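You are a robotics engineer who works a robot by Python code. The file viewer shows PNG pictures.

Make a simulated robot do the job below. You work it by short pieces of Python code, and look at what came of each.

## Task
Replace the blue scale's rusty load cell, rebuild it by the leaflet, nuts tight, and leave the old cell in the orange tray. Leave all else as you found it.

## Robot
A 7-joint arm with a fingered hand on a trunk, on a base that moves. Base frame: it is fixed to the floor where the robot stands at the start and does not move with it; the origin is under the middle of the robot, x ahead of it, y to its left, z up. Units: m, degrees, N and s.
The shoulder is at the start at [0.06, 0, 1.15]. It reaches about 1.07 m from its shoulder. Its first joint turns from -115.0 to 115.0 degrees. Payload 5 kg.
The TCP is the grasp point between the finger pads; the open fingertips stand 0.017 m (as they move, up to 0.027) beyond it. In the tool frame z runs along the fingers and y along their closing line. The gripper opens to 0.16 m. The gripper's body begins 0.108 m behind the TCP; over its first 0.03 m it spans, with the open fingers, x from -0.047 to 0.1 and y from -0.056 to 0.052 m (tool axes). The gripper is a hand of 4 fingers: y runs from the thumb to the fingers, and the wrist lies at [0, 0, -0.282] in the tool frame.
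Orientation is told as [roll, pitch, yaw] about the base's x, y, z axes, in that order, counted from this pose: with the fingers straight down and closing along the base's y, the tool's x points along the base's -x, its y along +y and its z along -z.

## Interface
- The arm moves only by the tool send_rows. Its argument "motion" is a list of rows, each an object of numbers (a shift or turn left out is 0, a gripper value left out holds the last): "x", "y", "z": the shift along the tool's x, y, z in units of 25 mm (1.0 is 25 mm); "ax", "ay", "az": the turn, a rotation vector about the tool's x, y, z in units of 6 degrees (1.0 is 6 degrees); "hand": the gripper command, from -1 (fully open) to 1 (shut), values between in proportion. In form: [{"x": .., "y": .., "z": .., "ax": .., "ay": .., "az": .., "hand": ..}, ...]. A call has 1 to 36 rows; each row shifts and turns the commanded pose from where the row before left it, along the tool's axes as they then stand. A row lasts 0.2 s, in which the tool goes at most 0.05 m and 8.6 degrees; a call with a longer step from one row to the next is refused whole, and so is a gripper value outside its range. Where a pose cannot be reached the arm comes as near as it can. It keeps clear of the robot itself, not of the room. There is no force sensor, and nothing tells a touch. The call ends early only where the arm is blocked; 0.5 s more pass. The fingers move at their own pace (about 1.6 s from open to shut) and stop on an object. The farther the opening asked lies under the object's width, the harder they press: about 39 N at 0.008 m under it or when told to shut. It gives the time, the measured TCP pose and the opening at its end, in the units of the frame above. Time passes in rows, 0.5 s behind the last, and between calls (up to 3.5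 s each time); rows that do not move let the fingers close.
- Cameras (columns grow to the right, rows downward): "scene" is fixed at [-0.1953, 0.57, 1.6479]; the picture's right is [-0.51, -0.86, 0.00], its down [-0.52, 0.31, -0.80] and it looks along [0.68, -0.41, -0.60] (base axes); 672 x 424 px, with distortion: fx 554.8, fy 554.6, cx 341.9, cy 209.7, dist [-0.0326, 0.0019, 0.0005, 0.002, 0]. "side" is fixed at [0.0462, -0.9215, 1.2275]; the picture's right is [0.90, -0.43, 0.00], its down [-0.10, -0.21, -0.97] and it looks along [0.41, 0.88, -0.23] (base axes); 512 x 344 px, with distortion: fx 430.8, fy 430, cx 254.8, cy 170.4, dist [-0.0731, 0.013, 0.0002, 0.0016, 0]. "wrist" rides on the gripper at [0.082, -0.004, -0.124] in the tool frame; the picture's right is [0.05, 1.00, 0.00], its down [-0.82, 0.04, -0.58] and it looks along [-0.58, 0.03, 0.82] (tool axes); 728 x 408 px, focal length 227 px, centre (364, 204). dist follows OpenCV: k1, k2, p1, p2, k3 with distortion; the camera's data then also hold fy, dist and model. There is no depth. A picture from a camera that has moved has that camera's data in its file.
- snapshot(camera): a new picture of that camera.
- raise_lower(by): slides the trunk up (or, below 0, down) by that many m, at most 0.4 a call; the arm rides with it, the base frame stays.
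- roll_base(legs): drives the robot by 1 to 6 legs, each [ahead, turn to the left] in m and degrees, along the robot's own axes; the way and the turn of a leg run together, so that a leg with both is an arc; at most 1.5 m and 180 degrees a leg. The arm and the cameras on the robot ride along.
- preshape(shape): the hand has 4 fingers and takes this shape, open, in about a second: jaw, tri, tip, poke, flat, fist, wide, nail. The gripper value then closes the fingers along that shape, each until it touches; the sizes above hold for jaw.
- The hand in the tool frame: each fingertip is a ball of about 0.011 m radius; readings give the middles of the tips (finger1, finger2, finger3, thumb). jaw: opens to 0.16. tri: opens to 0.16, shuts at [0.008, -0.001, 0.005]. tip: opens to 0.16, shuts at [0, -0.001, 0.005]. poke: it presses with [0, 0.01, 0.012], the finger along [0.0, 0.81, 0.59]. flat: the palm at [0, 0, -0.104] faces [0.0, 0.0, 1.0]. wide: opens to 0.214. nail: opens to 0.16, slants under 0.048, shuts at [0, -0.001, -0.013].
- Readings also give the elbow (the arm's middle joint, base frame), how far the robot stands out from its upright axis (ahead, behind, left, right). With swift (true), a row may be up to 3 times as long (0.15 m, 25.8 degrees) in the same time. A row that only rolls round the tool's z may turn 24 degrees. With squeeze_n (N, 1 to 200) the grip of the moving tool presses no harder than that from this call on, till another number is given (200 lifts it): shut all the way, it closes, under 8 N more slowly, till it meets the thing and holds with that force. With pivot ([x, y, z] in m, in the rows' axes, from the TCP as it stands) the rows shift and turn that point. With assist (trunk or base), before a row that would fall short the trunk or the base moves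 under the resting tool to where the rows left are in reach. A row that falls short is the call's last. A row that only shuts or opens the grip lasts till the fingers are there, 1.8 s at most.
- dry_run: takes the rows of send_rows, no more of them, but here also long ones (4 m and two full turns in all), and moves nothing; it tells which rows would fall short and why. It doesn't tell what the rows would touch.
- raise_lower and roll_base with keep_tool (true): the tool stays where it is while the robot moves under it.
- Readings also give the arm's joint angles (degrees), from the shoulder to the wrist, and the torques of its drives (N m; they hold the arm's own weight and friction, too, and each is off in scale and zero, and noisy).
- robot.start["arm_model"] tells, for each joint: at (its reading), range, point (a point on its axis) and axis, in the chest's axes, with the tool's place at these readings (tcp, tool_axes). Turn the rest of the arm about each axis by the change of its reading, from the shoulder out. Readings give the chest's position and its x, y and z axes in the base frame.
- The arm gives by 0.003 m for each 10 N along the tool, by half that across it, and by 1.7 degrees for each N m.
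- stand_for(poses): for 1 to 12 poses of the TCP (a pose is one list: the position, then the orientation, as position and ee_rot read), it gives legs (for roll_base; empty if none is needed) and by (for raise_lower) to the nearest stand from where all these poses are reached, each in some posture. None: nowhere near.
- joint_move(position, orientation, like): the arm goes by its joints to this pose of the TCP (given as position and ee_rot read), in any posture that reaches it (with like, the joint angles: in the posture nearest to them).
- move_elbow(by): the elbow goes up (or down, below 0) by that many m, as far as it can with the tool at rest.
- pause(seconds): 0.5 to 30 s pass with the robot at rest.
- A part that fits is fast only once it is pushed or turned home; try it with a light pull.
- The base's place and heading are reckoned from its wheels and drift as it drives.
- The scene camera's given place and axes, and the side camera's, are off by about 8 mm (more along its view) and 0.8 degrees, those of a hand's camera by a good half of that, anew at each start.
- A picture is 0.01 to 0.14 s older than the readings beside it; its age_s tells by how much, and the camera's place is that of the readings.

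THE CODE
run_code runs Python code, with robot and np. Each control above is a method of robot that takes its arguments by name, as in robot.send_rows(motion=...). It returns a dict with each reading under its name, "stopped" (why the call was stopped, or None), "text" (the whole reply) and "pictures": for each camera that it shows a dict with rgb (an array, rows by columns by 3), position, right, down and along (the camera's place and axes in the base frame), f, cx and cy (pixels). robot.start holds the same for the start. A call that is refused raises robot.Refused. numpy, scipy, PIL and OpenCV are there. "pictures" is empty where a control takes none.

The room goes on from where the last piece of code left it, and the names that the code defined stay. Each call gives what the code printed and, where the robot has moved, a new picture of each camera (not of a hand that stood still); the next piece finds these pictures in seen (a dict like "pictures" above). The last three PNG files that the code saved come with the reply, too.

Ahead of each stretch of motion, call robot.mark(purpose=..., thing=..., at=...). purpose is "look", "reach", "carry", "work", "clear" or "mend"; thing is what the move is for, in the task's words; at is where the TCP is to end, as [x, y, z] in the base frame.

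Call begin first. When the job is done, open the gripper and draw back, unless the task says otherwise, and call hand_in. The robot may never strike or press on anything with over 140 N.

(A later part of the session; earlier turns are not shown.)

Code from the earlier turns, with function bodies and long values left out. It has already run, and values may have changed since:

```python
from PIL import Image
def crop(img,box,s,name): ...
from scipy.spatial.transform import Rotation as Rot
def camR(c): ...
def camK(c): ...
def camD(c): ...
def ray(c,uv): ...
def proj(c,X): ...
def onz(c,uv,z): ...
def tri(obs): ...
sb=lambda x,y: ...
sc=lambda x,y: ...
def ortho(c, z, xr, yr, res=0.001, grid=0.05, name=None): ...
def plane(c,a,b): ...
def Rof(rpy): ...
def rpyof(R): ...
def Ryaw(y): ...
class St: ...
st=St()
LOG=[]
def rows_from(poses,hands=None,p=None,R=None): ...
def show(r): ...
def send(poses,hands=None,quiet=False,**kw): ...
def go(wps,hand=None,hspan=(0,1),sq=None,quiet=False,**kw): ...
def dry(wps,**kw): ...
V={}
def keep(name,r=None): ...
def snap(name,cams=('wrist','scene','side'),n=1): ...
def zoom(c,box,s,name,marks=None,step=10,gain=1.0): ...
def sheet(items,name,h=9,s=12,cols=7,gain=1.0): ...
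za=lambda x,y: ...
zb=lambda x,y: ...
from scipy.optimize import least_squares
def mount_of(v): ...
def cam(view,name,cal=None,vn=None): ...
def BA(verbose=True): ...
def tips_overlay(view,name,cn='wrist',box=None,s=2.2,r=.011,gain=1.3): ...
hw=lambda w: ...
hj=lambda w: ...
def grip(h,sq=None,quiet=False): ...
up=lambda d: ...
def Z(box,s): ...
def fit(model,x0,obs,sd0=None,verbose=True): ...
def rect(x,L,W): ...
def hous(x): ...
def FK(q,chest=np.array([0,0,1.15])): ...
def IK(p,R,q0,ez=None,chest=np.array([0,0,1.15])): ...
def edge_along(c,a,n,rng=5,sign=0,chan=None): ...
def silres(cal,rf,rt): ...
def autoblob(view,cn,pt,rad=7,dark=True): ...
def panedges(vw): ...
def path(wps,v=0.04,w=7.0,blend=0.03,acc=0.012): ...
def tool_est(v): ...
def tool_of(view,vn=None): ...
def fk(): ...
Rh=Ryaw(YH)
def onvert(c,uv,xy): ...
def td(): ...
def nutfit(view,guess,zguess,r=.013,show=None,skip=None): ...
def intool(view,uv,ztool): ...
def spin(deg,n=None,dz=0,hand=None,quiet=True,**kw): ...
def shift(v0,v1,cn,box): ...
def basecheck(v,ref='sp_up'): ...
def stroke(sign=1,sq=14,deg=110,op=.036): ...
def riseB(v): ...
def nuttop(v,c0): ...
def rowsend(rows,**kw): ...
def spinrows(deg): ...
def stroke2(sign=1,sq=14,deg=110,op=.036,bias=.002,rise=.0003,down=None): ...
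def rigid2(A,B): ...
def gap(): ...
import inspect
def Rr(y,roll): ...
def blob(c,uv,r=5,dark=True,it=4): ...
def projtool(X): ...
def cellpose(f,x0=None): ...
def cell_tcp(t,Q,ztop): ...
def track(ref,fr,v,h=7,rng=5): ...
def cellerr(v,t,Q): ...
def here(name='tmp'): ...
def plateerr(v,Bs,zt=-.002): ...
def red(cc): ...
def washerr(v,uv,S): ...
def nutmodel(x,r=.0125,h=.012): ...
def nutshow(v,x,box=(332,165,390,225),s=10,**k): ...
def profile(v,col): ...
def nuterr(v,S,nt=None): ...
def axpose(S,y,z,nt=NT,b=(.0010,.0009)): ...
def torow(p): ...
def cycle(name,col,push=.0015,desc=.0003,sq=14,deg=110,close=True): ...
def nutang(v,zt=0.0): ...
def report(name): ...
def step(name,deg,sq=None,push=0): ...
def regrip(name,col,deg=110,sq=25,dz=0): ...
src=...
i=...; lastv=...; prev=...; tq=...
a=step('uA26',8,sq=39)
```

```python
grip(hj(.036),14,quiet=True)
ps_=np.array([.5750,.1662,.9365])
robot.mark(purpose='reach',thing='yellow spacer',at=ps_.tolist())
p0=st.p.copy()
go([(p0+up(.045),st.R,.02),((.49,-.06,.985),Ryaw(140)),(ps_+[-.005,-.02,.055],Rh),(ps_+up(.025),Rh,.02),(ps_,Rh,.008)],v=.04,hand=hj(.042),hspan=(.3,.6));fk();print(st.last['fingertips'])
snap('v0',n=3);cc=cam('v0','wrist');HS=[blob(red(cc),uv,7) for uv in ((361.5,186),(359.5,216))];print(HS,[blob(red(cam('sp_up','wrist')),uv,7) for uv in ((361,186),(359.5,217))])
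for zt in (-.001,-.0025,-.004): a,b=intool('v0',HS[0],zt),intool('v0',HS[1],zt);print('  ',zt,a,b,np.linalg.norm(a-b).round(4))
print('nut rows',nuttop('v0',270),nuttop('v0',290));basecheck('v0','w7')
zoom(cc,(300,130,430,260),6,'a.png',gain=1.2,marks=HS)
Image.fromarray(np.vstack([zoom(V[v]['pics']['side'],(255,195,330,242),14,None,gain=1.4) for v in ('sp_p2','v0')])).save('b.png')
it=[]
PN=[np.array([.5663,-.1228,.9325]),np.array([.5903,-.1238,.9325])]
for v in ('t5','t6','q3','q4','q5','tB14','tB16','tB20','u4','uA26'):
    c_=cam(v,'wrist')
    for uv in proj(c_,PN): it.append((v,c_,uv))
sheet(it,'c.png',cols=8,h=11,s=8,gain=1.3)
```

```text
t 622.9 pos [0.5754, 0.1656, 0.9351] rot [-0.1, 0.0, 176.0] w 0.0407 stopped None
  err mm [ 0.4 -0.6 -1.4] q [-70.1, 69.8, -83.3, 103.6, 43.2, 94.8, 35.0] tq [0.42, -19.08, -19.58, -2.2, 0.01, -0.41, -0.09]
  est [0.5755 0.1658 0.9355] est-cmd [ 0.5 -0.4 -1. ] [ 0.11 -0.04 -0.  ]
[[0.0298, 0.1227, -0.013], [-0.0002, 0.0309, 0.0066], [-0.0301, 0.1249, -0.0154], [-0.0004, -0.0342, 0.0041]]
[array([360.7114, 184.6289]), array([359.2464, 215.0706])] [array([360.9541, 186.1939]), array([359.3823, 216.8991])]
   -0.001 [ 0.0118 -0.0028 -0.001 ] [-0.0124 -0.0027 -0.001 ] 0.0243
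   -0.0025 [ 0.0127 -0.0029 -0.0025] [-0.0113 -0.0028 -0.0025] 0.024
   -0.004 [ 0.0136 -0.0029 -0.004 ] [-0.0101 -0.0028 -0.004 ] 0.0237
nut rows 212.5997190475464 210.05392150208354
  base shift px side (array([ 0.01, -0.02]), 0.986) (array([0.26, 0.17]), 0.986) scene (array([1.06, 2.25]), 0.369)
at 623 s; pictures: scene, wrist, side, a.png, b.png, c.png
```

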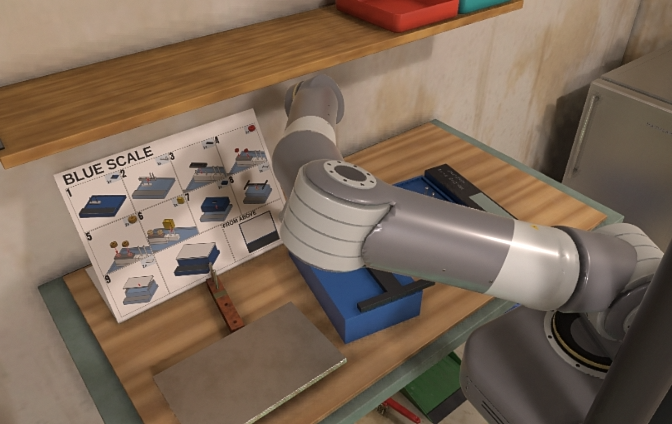

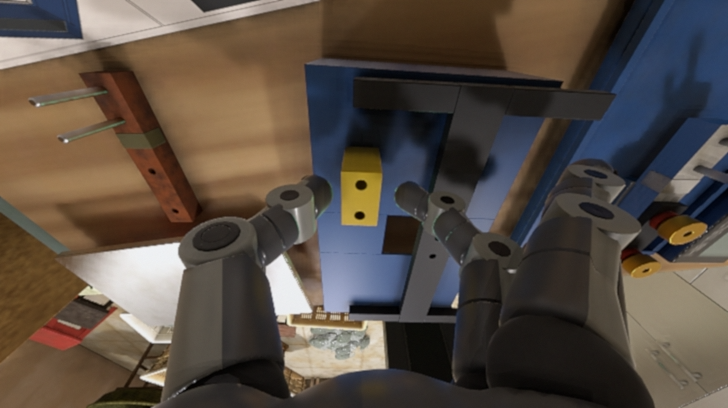

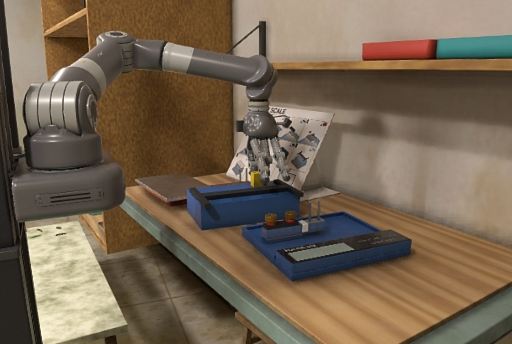

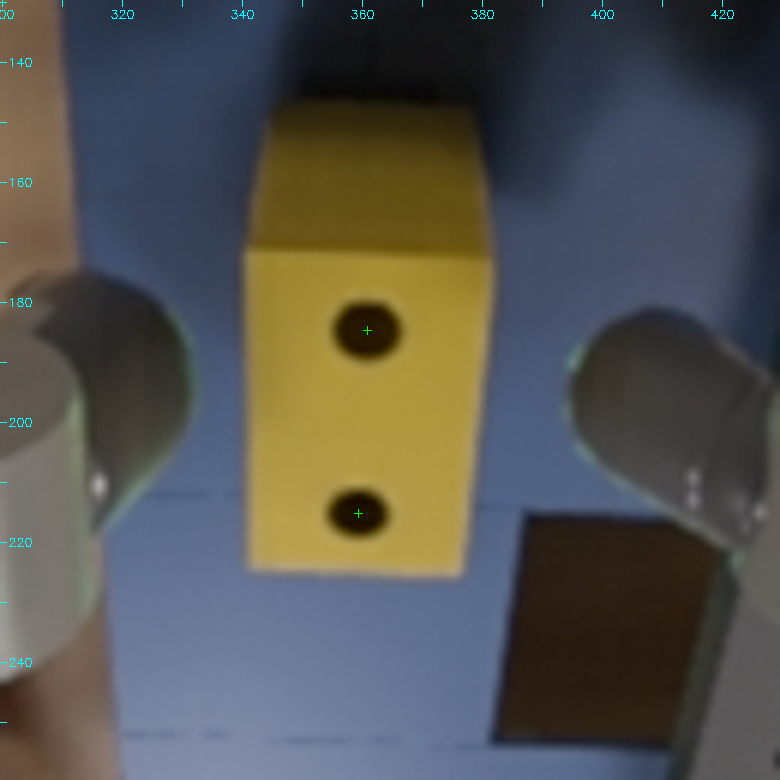

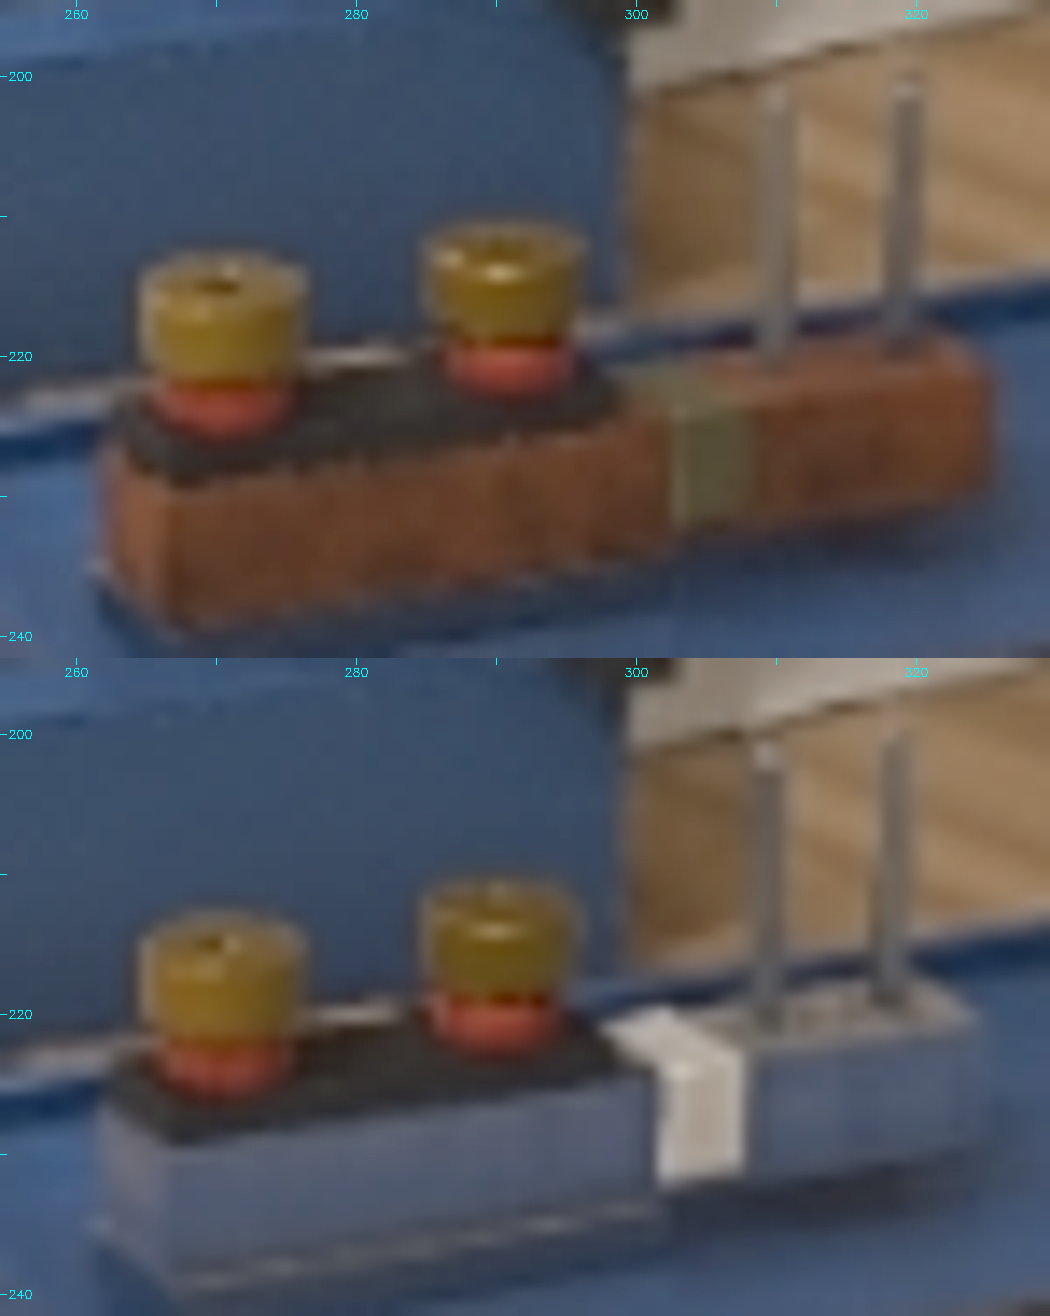

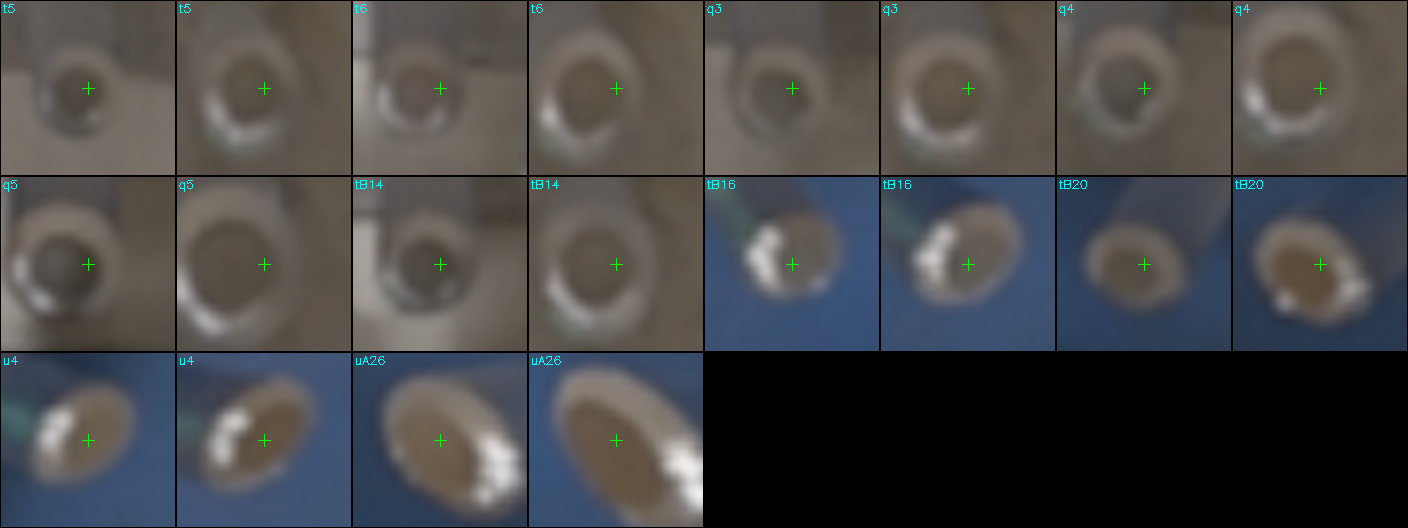

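```python
off={'t5':((-1.1,.25),(-2.1,.25)),'t6':((-2.6,.75),(-3.1,.6)),'q3':((-2.2,1.1),(-2.7,.4)),'q4':((-2.1,-.25),(-3.4,-1.5)),'q5':((-2.6,.75),(-4.4,.1)),'tB14':((-1.9,.75),(-2.6,0))}
P2=[]
for k in (0,1):
    Xs=[onz(cam(v,'wrist'),proj(cam(v,'wrist'),PN[k])[0]+o[k],.9325) for v,o in off.items()];P2.append(np.mean(Xs,0));print(P2[-1],np.std(Xs,0))
d=P2[1]-P2[0];yp=180+np.degrees(np.arctan2(d[1],d[0]));print(np.linalg.norm(d),yp)
grip(1,14)
snap('v1',cams=('wrist',),n=2)
robot.mark(purpose='carry',thing='yellow spacer',at=[.578,-.125,.920])
go([(ps_+up(.03),Rh,.012)]);fk();print(st.last['fingertips'])
snap('v2',n=3)
for v in ('v1','v2'): print(v,[blob(red(cam(v,'wrist')),uv,7) for uv in HS])
Image.fromarray(np.hstack([zoom(cam(v,'wrist'),(325,135,400,235),6,None,gain=1.2,marks=HS) for v in ('v0','v1','v2')])).save('a.png')
zoom(V['v2']['pics']['side'],(230,140,300,200),14,'b.png',gain=1.3)
```

```text
[ 0.566  -0.1219  0.9325] [0.0002 0.0002 0.    ]
[ 0.5903 -0.1226  0.9325] [0.0002 0.0002 0.    ]
0.024263347242480686 178.23077887569426
t 624.6 pos [0.5755, 0.1655, 0.9349] rot [-0.1, 0.0, 176.0] w 0.0189 stopped None
  err mm [ 0.5 -0.7 -1.6] q [-70.1, 69.8, -83.3, 103.7, 43.2, 94.8, 35.0] tq [0.95, -18.89, -19.86, -2.37, -0.06, -0.2, -0.07]
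  tips [[0.0297, 0.1083, -0.0021], [-0.0001, 0.0207, 0.0056], [-0.0301, 0.1105, -0.0034], [-0.0005, -0.0227, 0.0044]]
t 626.1 pos [0.574, 0.166, 0.9679] rot [-0.1, 0.0, 176.0] w 0.0189 stopped None
  err mm [-1.  -0.2  1.4] q [-70.5, 66.9, -85.0, 102.6, 39.1, 96.6, 35.6] tq [1.33, -19.28, -19.27, -3.03, -0.1, -0.15, -0.05]
  est [0.5749 0.1663 0.9674] est-cmd [-0.1  0.1  0.9] [ 0.11 -0.05 -0.04]
[[0.0296, 0.0946, 0.0033], [-0.0001, 0.0207, 0.0056], [-0.0296, 0.0953, 0.0045], [-0.0005, -0.0227, 0.0044]]
v1 [array([366.5017, 185.215 ]), array([364.5923, 215.9826])]
v2 [array([366.506 , 185.0819]), array([364.5519, 215.9979])]
at 626 s; pictures: scene, wrist, side, a.png, b.png
```

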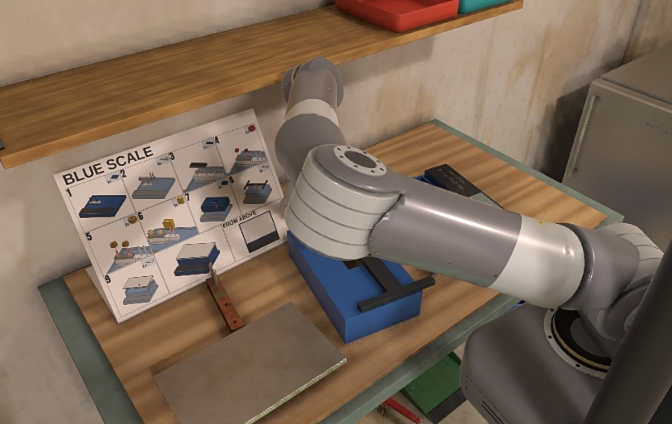

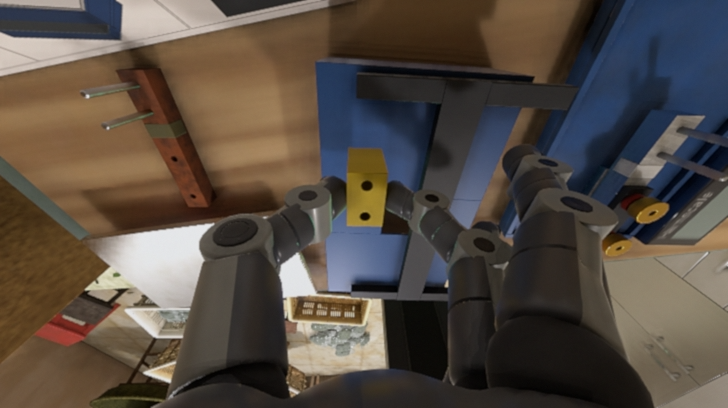

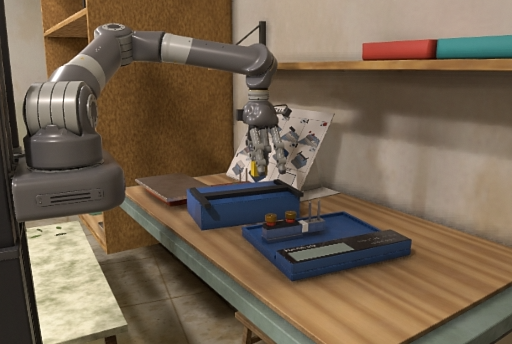

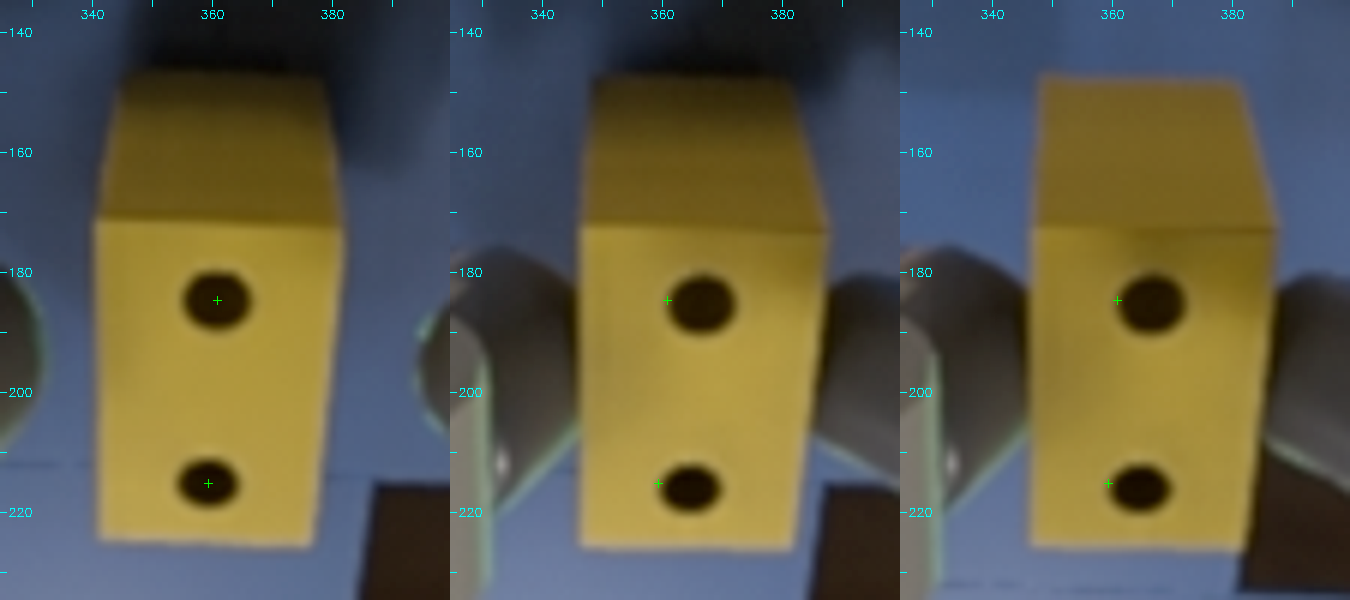

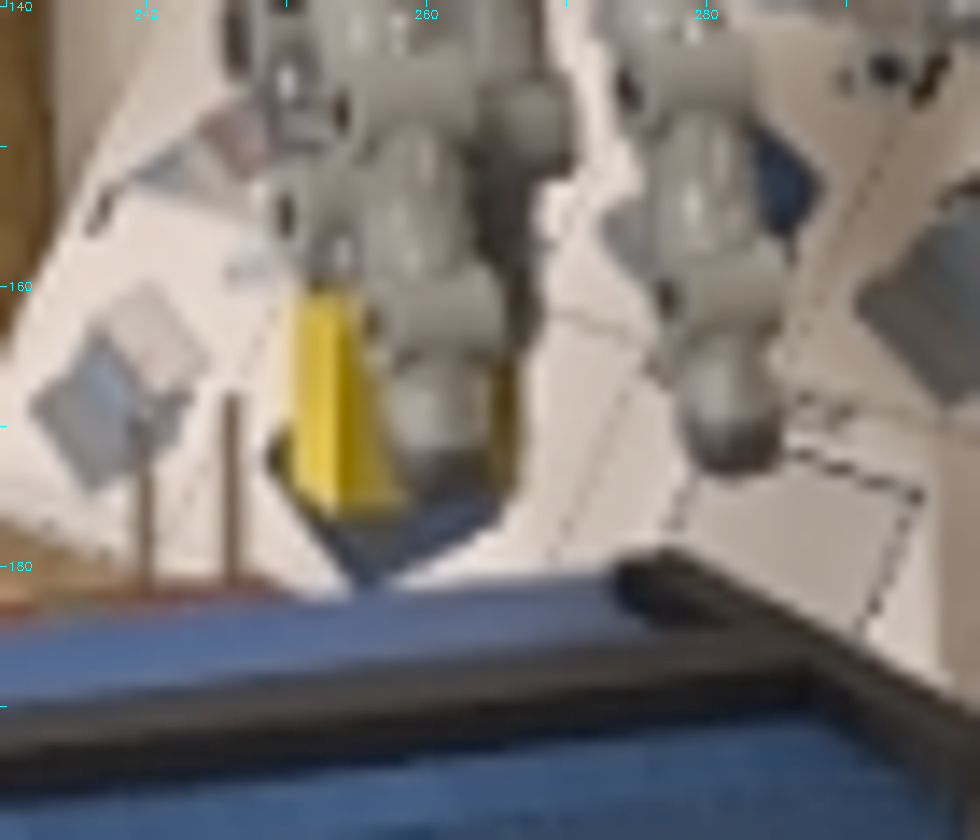

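```python
z_=Z((325,135),6)
g0=dict(b1=z_(122,72),b2=z_(325,77),t1=z_(94,220),t2=z_(345,226),k1=z_(99,542),k2=z_(312,546),h2=HS[0],h1=HS[1])
g2=dict(b1=z_(139,73),b2=z_(339,80),t1=z_(130,227),t2=z_(379,231),k1=z_(130,547),k2=z_(346,550),h2=(366.5,185.1),h1=(364.55,216.0))
ZT=-.002
SM={k:intool('v0',uv,ZT+(.0395 if k[0]=='b' else 0)) for k,uv in g0.items()};print({k:v.round(4) for k,v in SM.items()})
so=(SM['h1']+SM['h2'])/2;SM={k:v-so for k,v in SM.items()}
def posefit(M,f,o,sz=.002):
    ks=list(f)
    def res(x):
        Rm=Rot.from_rotvec(x[3:]).as_matrix();return np.r_[(projtool(np.array([x[:3]+Rm@M[k] for k in ks]))-np.array([f[k] for k in ks])).ravel(),(x[2]-o[2])/sz*.3]
    s=least_squares(res,np.r_[o,0,0,0],x_scale='jac');print('  in hand mm',(s.x[:3]*1000).round(2),'deg',np.degrees(s.x[3:]).round(2),'rms',np.sqrt((s.fun**2).mean()).round(2))
    return s.x[:3],Rot.from_rotvec(s.x[3:]).as_matrix()
t_,Q_=posefit(SM,g2,so)
PC=(P2[0]+P2[1])/2;yp=178.1
Rs=Ryaw(yp)@Q_.T;ph=PC+up(.0395+.005)-Rs@t_;print(ph,rpyof(Rs))
ph_c=ph+[.0008,.001,.0015]
go([((.572,.14,1.0),Rh,.025),(ph_c+[0,.03,.028],Rs,.035),(ph_c+up(.012),Rs,.012),(ph_c,Rs,.005)],v=.035);fk()
snap('v3',n=3)
def sperr(v,t,Q):
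    p,R=tool_of(v)
    for k,S in (('h1',P2[0]),('h2',P2[1])): X=p+R@(t+Q@(SM[k]+[0,0,.0395]));print('  ',k,'bottom - pin top mm',((X-S)*1000).round(1))
    print('   rpy',rpyof(R@Q))
print([blob(red(cam('v3','wrist')),uv,7) for uv in (g2['h2'],g2['h1'])]);sperr('v3',t_,Q_)
Image.fromarray(np.hstack([zoom(cam(v,'wrist'),(325,115,400,235),7,None,gain=1.2,marks=list(g2.values())+(list(proj(cam(v,'wrist'),[np.r_[q[:2],.883] for q in P2])) if v=='v3' else [])) for v in ('v2','v3')])).save('a.png')
zoom(V['v3']['pics']['side'],(285,165,345,230),14,'b.png',gain=1.3)
zoom(V['v3']['pics']['scene'],(400,150,460,220),14,'c.png',gain=1.3)
```

```text
{'b1': array([ 0.0214, -0.0152,  0.0375]), 'b2': array([0.0221, 0.0099, 0.0375]), 't1': array([ 0.0211, -0.0156, -0.002 ]), 't2': array([ 0.0217,  0.0096, -0.002 ]), 'k1': array([-0.0211, -0.0152, -0.002 ]), 'k2': array([-0.0205,  0.0099, -0.002 ]), 'h2': array([ 0.0124, -0.0029, -0.002 ]), 'h1': array([-0.0117, -0.0028, -0.002 ])}
  in hand mm [ 0.29  0.82 -2.53] deg [ 2.22  0.14 -0.09] rms 0.31
[ 0.5779 -0.1215  0.9744] [  2.2185  -0.134  178.0117]
t 629.6 pos [0.579, -0.1219, 0.9753] rot [2.1, 0.1, 178.0] w 0.0189 stopped None
  err mm [ 0.3223 -1.3985 -0.6444] q [-41.0, 59.6, -80.8, 104.2, 35.0, 87.2, 10.0] tq [0.61, -18.22, -18.56, -4.22, -0.02, -0.49, -0.06]
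  est [ 0.5791 -0.1216  0.9753] est-cmd [ 0.4 -1.1 -0.7] [ 0.09 -0.17 -0.02]
[array([366.4213, 185.2827]), array([364.5381, 215.9226])]
   h1 bottom - pin top mm [1.1 0.  6. ]
   h2 bottom - pin top mm [0.9 0.  6. ]
   rpy [ -0.077    0.1135 178.0673]
at 630 s; pictures: scene, wrist, side, a.png, b.png, c.png
```

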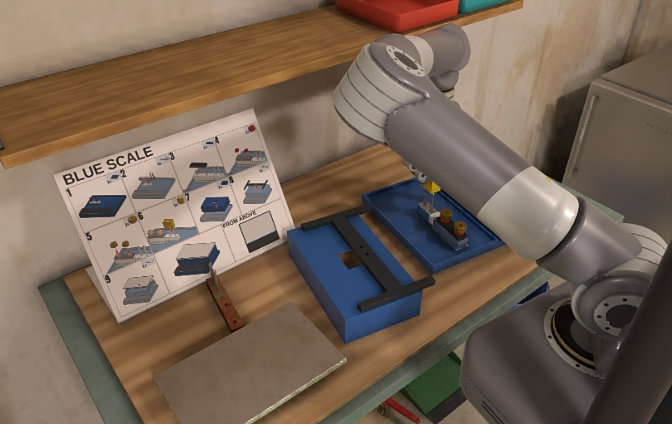

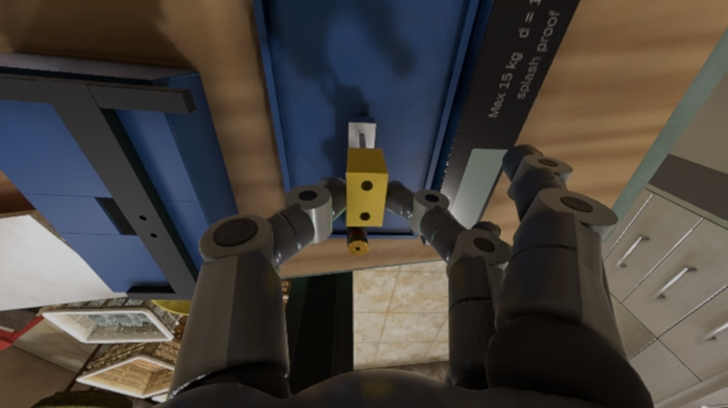

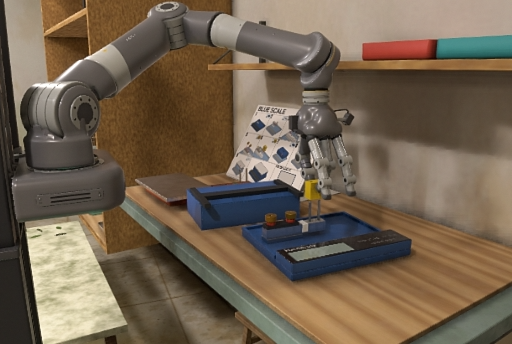

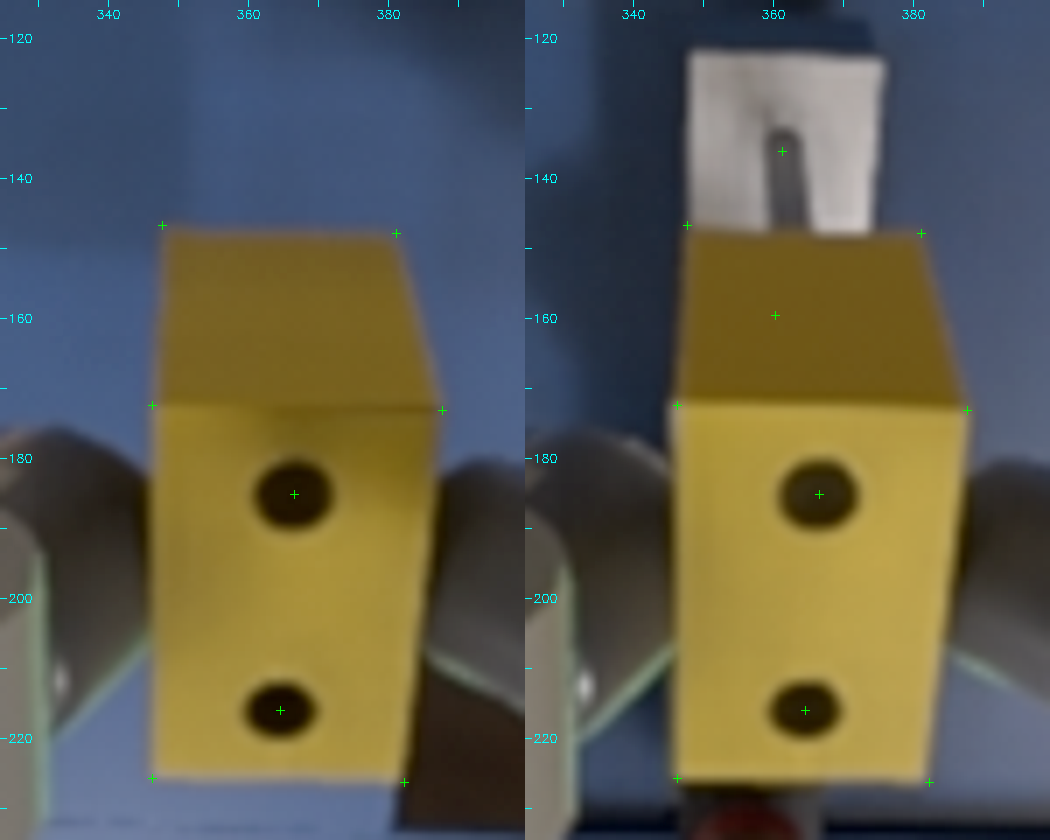

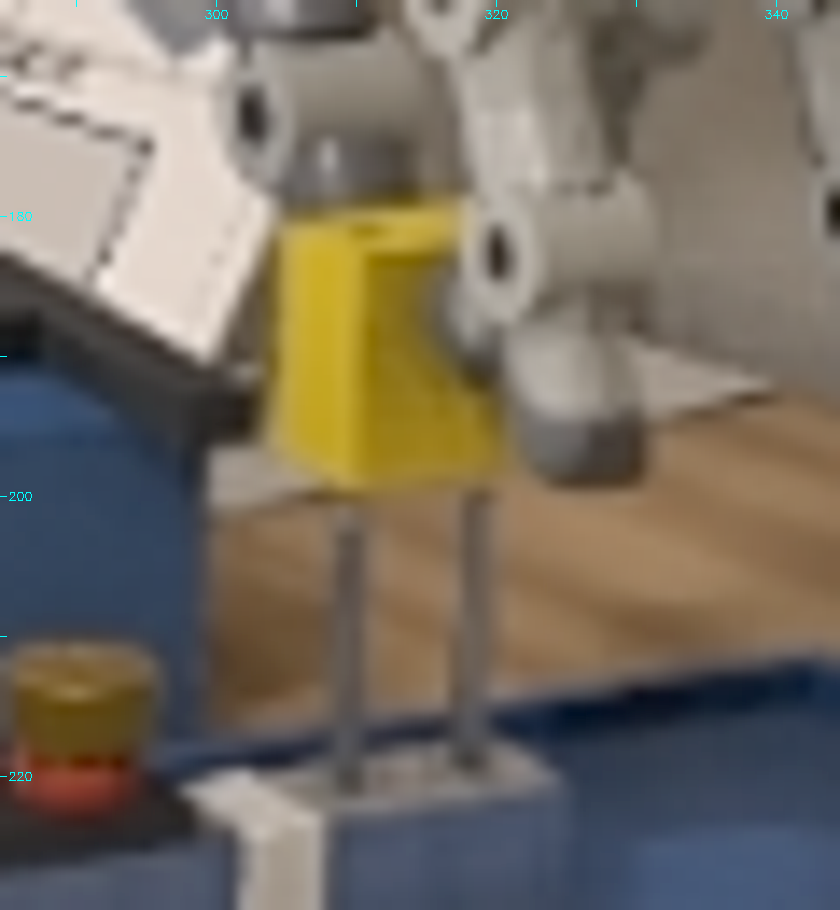

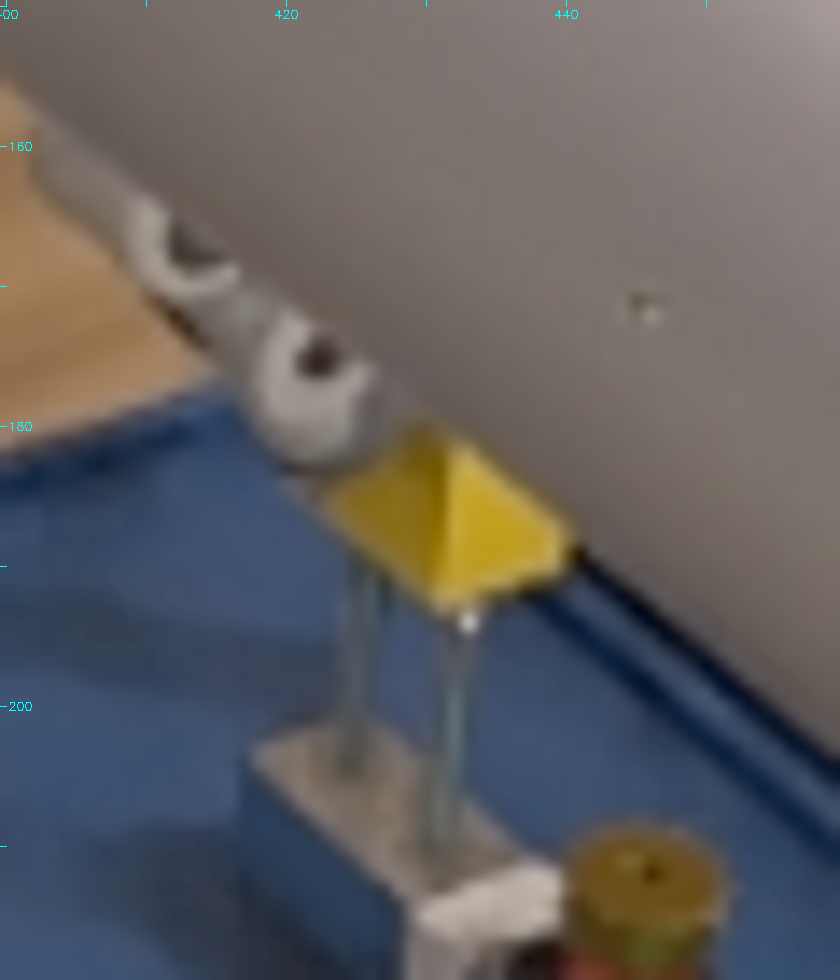

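```python
p0=st.p+[-.0011,-.0002,0]
send([(st.p+[-.0006,-.0001,-.001],Rs),(p0+up(-.0025),Rs),(p0+up(-.0035),Rs)],quiet=True);sperr(here(),t_,Q_)
p,R=tool_of('tmp');e=p+R@(t_+Q_@np.array([0,0,.0395]))-PC;c_=-np.clip(e[:2],-.001,.001)*.7;print(c_)
p0=st.p+np.r_[c_,0]
r=send([(p0+up(-d),Rs) for d in (.001,.0028,.0046,.0064,.008)]);fk();print(r['fingertips'])
snap('v4',n=3);sperr('v4',t_,Q_);print([blob(red(cam('v4','wrist')),uv,7) for uv in (g2['h2'],g2['h1'])])
Image.fromarray(np.hstack([zoom(cam(v,'wrist'),(325,115,400,235),7,None,gain=1.2,marks=list(g2.values())) for v in ('v3','v4')])).save('a.png')
zoom(V['v4']['pics']['side'],(285,165,345,230),14,'b.png',gain=1.3)
```

```text
h1 bottom - pin top mm [ 0.6 -0.5  2.5]
   h2 bottom - pin top mm [ 0.4 -0.5  2.5]
   rpy [ -0.0493   0.163  178.0214]
[-0.0004  0.0003]
t 631.9 pos [0.578, -0.1219, 0.9639] rot [2.0, 0.0, 178.0] w 0.0189 stopped None
  err mm [ 0.7886 -1.5398 -0.5444] q [-41.0, 60.3, -80.0, 104.9, 36.5, 86.0, 10.0] tq [0.86, -18.21, -18.57, -3.9, -0.05, -0.53, -0.13]
  est [ 0.5781 -0.1209  0.9639] est-cmd [ 0.9 -0.6 -0.5] [ 0.14 -0.14 -0.01]
[[0.0296, 0.0946, 0.0033], [-0.0001, 0.0207, 0.0056], [-0.0296, 0.0953, 0.0045], [-0.0005, -0.0227, 0.0044]]
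   h1 bottom - pin top mm [ 0.3  0.8 -5.5]
   h2 bottom - pin top mm [ 0.2  0.8 -5.4]
   rpy [ -0.1599   0.0695 178.0828]
[array([366.4131, 185.2924]), array([364.5341, 215.9186])]
at 632 s; pictures: scene, wrist, side, a.png, b.png
```

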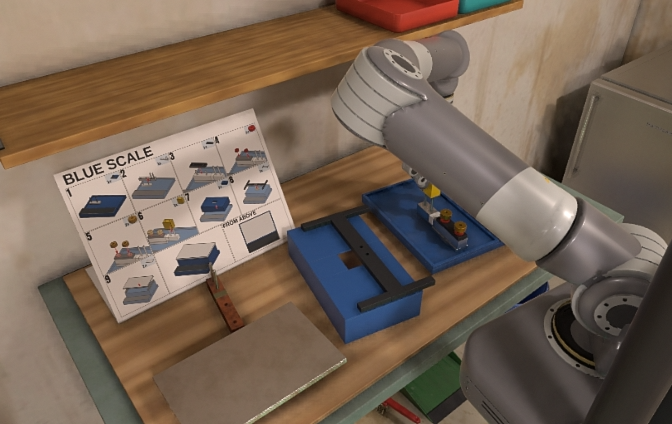

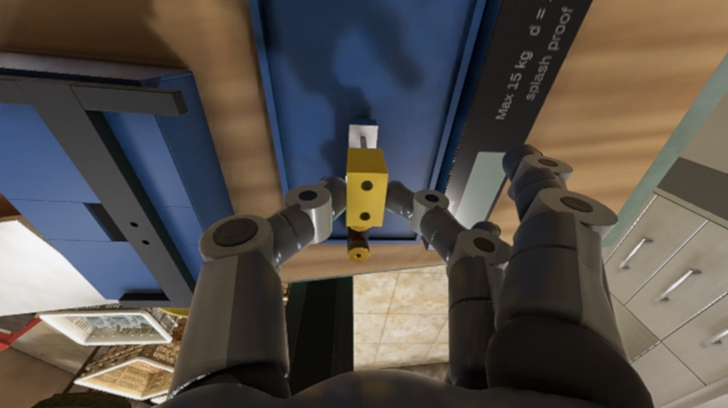

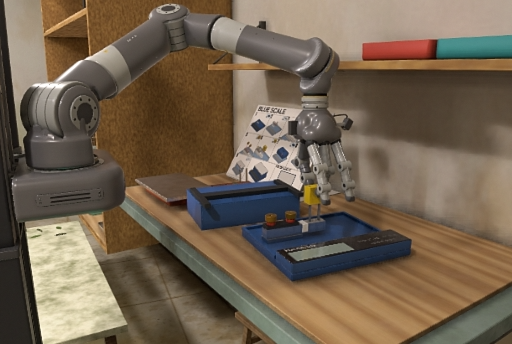

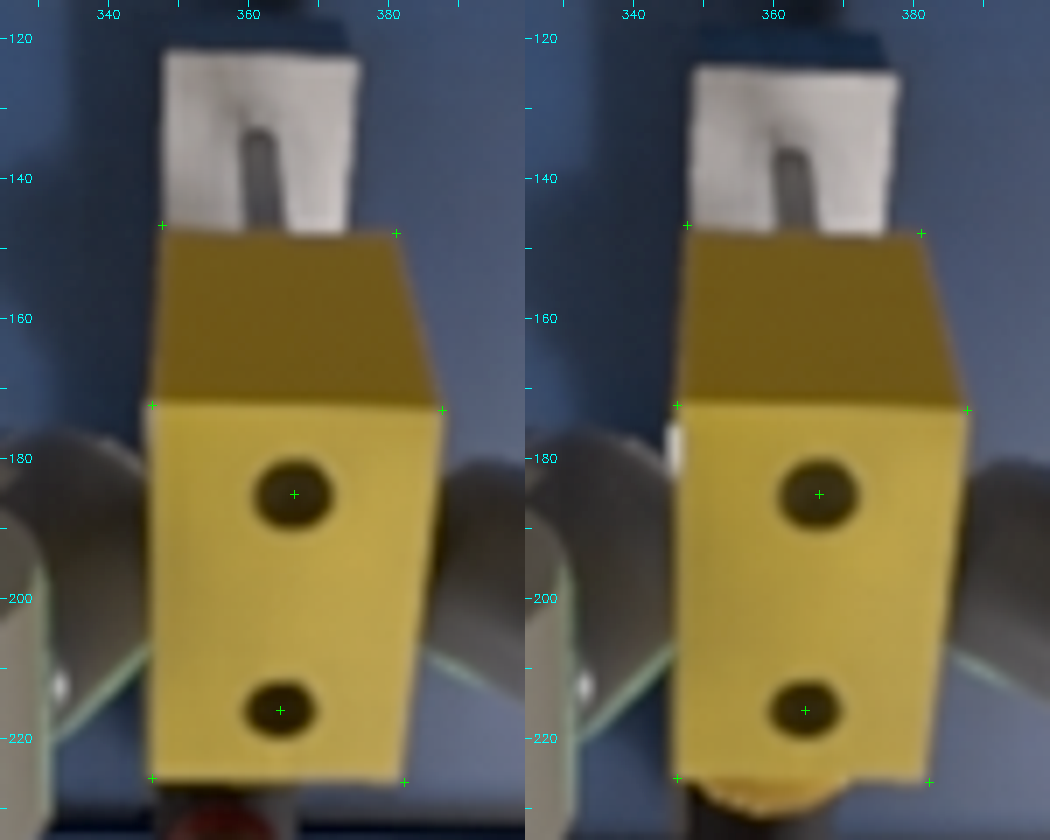

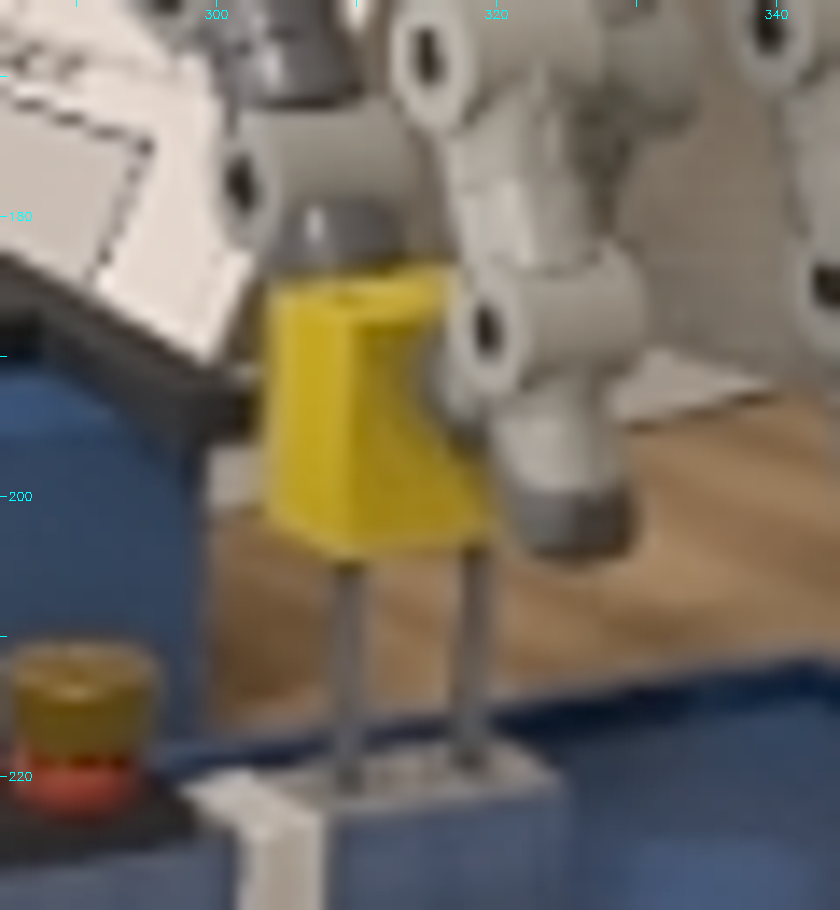

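```python
pe=np.r_[st.p[:2]+[0,-.0006],.9175]
go([(pe+up(.006),Rs,.007),(pe,Rs,.003)]);fk();print(st.last['fingertips'])
snap('v5',n=3);sperr('v5',t_,Q_);basecheck('v5','w7')
Image.fromarray(np.hstack([zoom(cam(v,'wrist'),(325,135,400,240),7,None,gain=1.2) for v in ('sp_grip','v5')])).save('a.png')
Image.fromarray(np.hstack([zoom(V[v]['pics']['side'],(290,185,335,238),14,None,gain=1.3) for v in ('sp_grip','v5')])).save('b.png')
```

```text
t 633.7 pos [0.5764, -0.1225, 0.9189] rot [2.2, 0.1, 177.9] w 0.0189 stopped None
  err mm [-0.8114 -1.5398  1.4   ] q [-39.9, 64.0, -76.9, 106.2, 42.6, 82.5, 9.2] tq [1.61, -16.77, -15.37, -3.06, 0.03, -0.59, -0.17]
  est [ 0.5771 -0.1213  0.9191] est-cmd [-0.1 -0.4  1.6] [ 0.05 -0.24 -0.07]
[[0.0296, 0.0946, 0.0033], [-0.0001, 0.0207, 0.0056], [-0.0296, 0.0953, 0.0045], [-0.0001, -0.0202, 0.0043]]
   h1 bottom - pin top mm [ -0.7  -0.2 -50.4]
   h2 bottom - pin top mm [ -0.9  -0.2 -50.3]
   rpy [ -0.0666   0.1795 178.0189]
  base shift px side (array([ 0.05, -0.01]), 0.991) (array([0.07, 0.03]), 0.998) scene (array([0.05, 0.04]), 0.992)
at 634 s; pictures: scene, wrist, side, a.png, b.png
```

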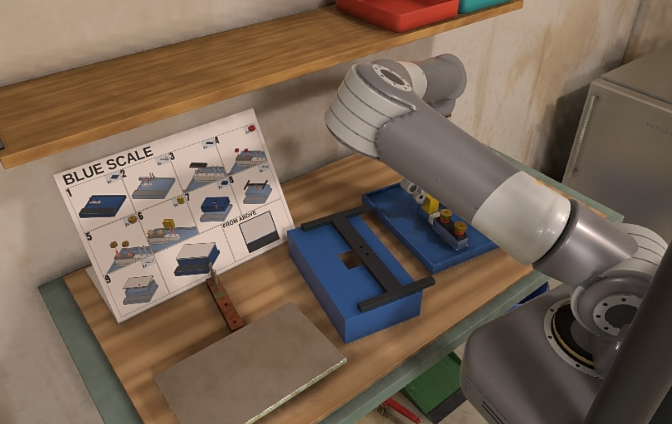

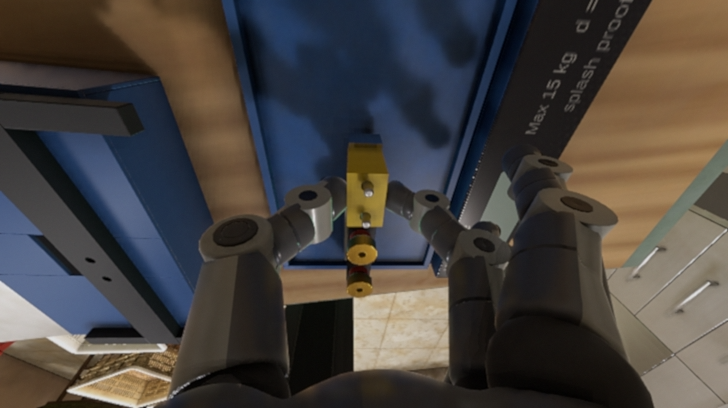

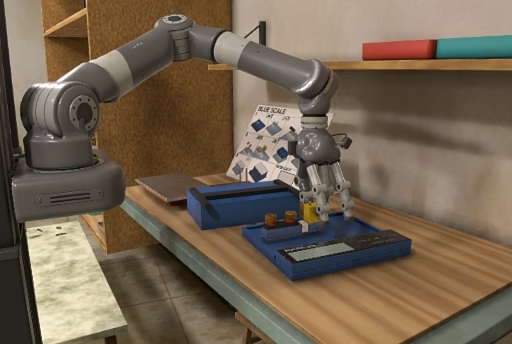

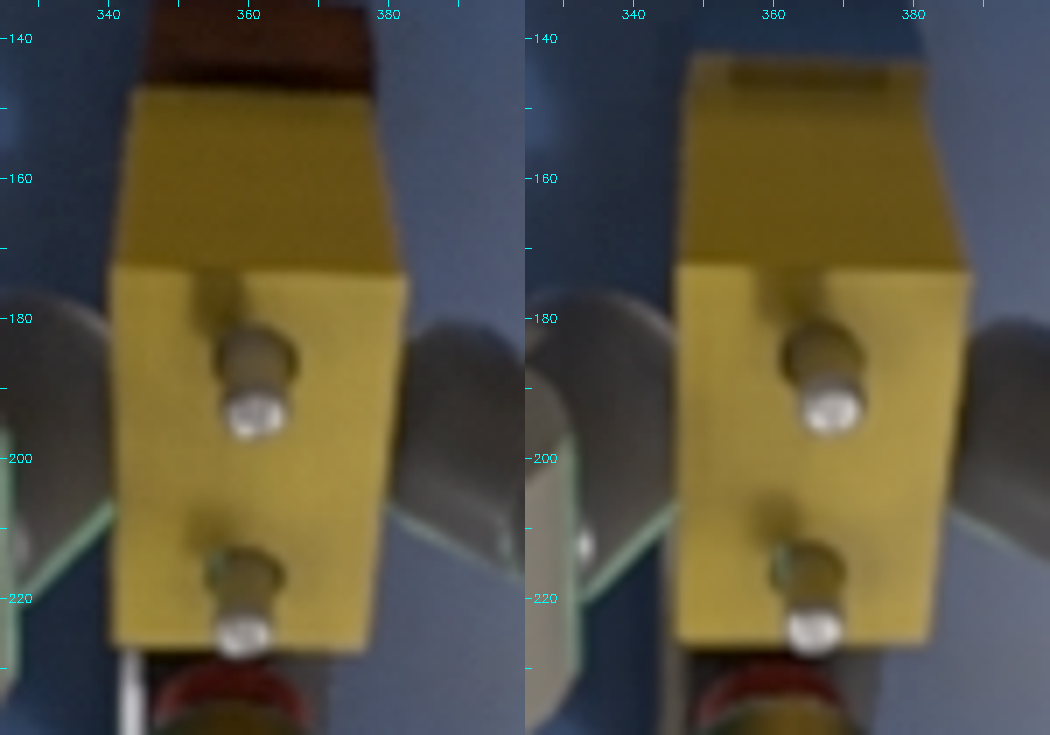

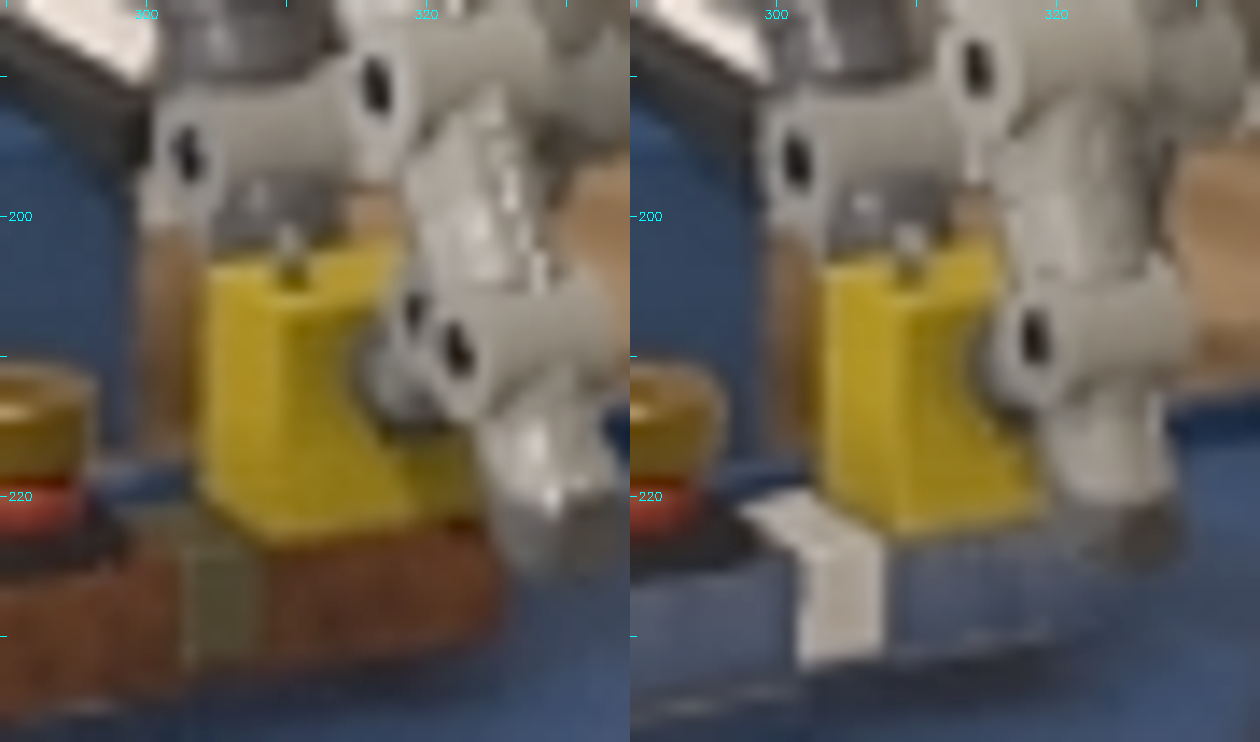

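```python
grip(hj(.042),14,quiet=True)
snap('v6',n=3)
CH=[]
for X in ((.4906,.101,.910),(.5147,.0996,.910)):
    ob=[]
    for v,cn,r in (('v5','wrist',5),('v3','wrist',4.5),('v4','wrist',4.5),('w7','wrist',5),('n3','wrist',6),('q3','wrist',6),('v5','scene',2)):
        cc=cam(v,cn);ob.append((cc,blob(cc,proj(cc,X)[0],r)))
    Xn,e=tri(ob);CH.append(Xn);print(Xn,e,np.mean([onz(cc,uv,.909) for cc,uv in ob[:-1]],0))
pcar=np.array([.5027,.0990,.9085]);Rcar=Ryaw(176.5)
robot.mark(purpose='reach',thing='dark carrier',at=pcar.tolist())
p0=st.p.copy()
go([(p0+up(.045),Rs,.02),((.565,-.08,.985),Rcar),(pcar+up(.06),Rcar,.03)],v=.035);fk()
r=robot.preshape(shape='nail');st.last=r;st.hand=-1;LOG.append(r)
snap('k0',n=3);cc=cam('k0','wrist');KH=[blob(cc,proj(cc,X)[0],6) for X in CH];print(KH,[onz(cc,uv,.909) for uv in KH])
zoom(cc,(200,0,530,300),3.4,'a.png',gain=1.6,marks=KH)
Image.fromarray(np.hstack([zoom(V[v]['pics']['side'],(290,185,335,238),14,None,gain=1.3) for v in ('i0','k0')])).save('b.png')
```

```text
[0.4905 0.1008 0.9103] [0.0003, 0.0006, 0.001, 0.0003, 0.0005, 0.001, 0.0004] [0.4893 0.1028 0.909 ]
[0.5143 0.0996 0.9102] [0.0003, 0.0006, 0.0008, 0.0004, 0.0007, 0.001, 0.0002] [0.5134 0.1013 0.909 ]
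t 638.0 pos [0.5034, 0.0982, 0.9684] rot [0.1, 0.1, 176.5] w 0.0409 stopped None
  err mm [ 0.7 -0.8 -0.1] q [-75.2, 62.2, -88.6, 119.1, 39.2, 90.2, 26.3] tq [1.51, -15.48, -17.1, -3.62, -0.08, -0.18, -0.09]
  est [0.5033 0.0986 0.9681] est-cmd [ 0.6 -0.4 -0.4] [-0.08 -0.1   0.03]
[array([361.119 , 174.6924]), array([362.7693, 149.2907])] [array([0.4903, 0.1   , 0.909 ]), array([0.5144, 0.0983, 0.909 ])]
at 639 s; pictures: scene, wrist, side, a.png, b.png
```

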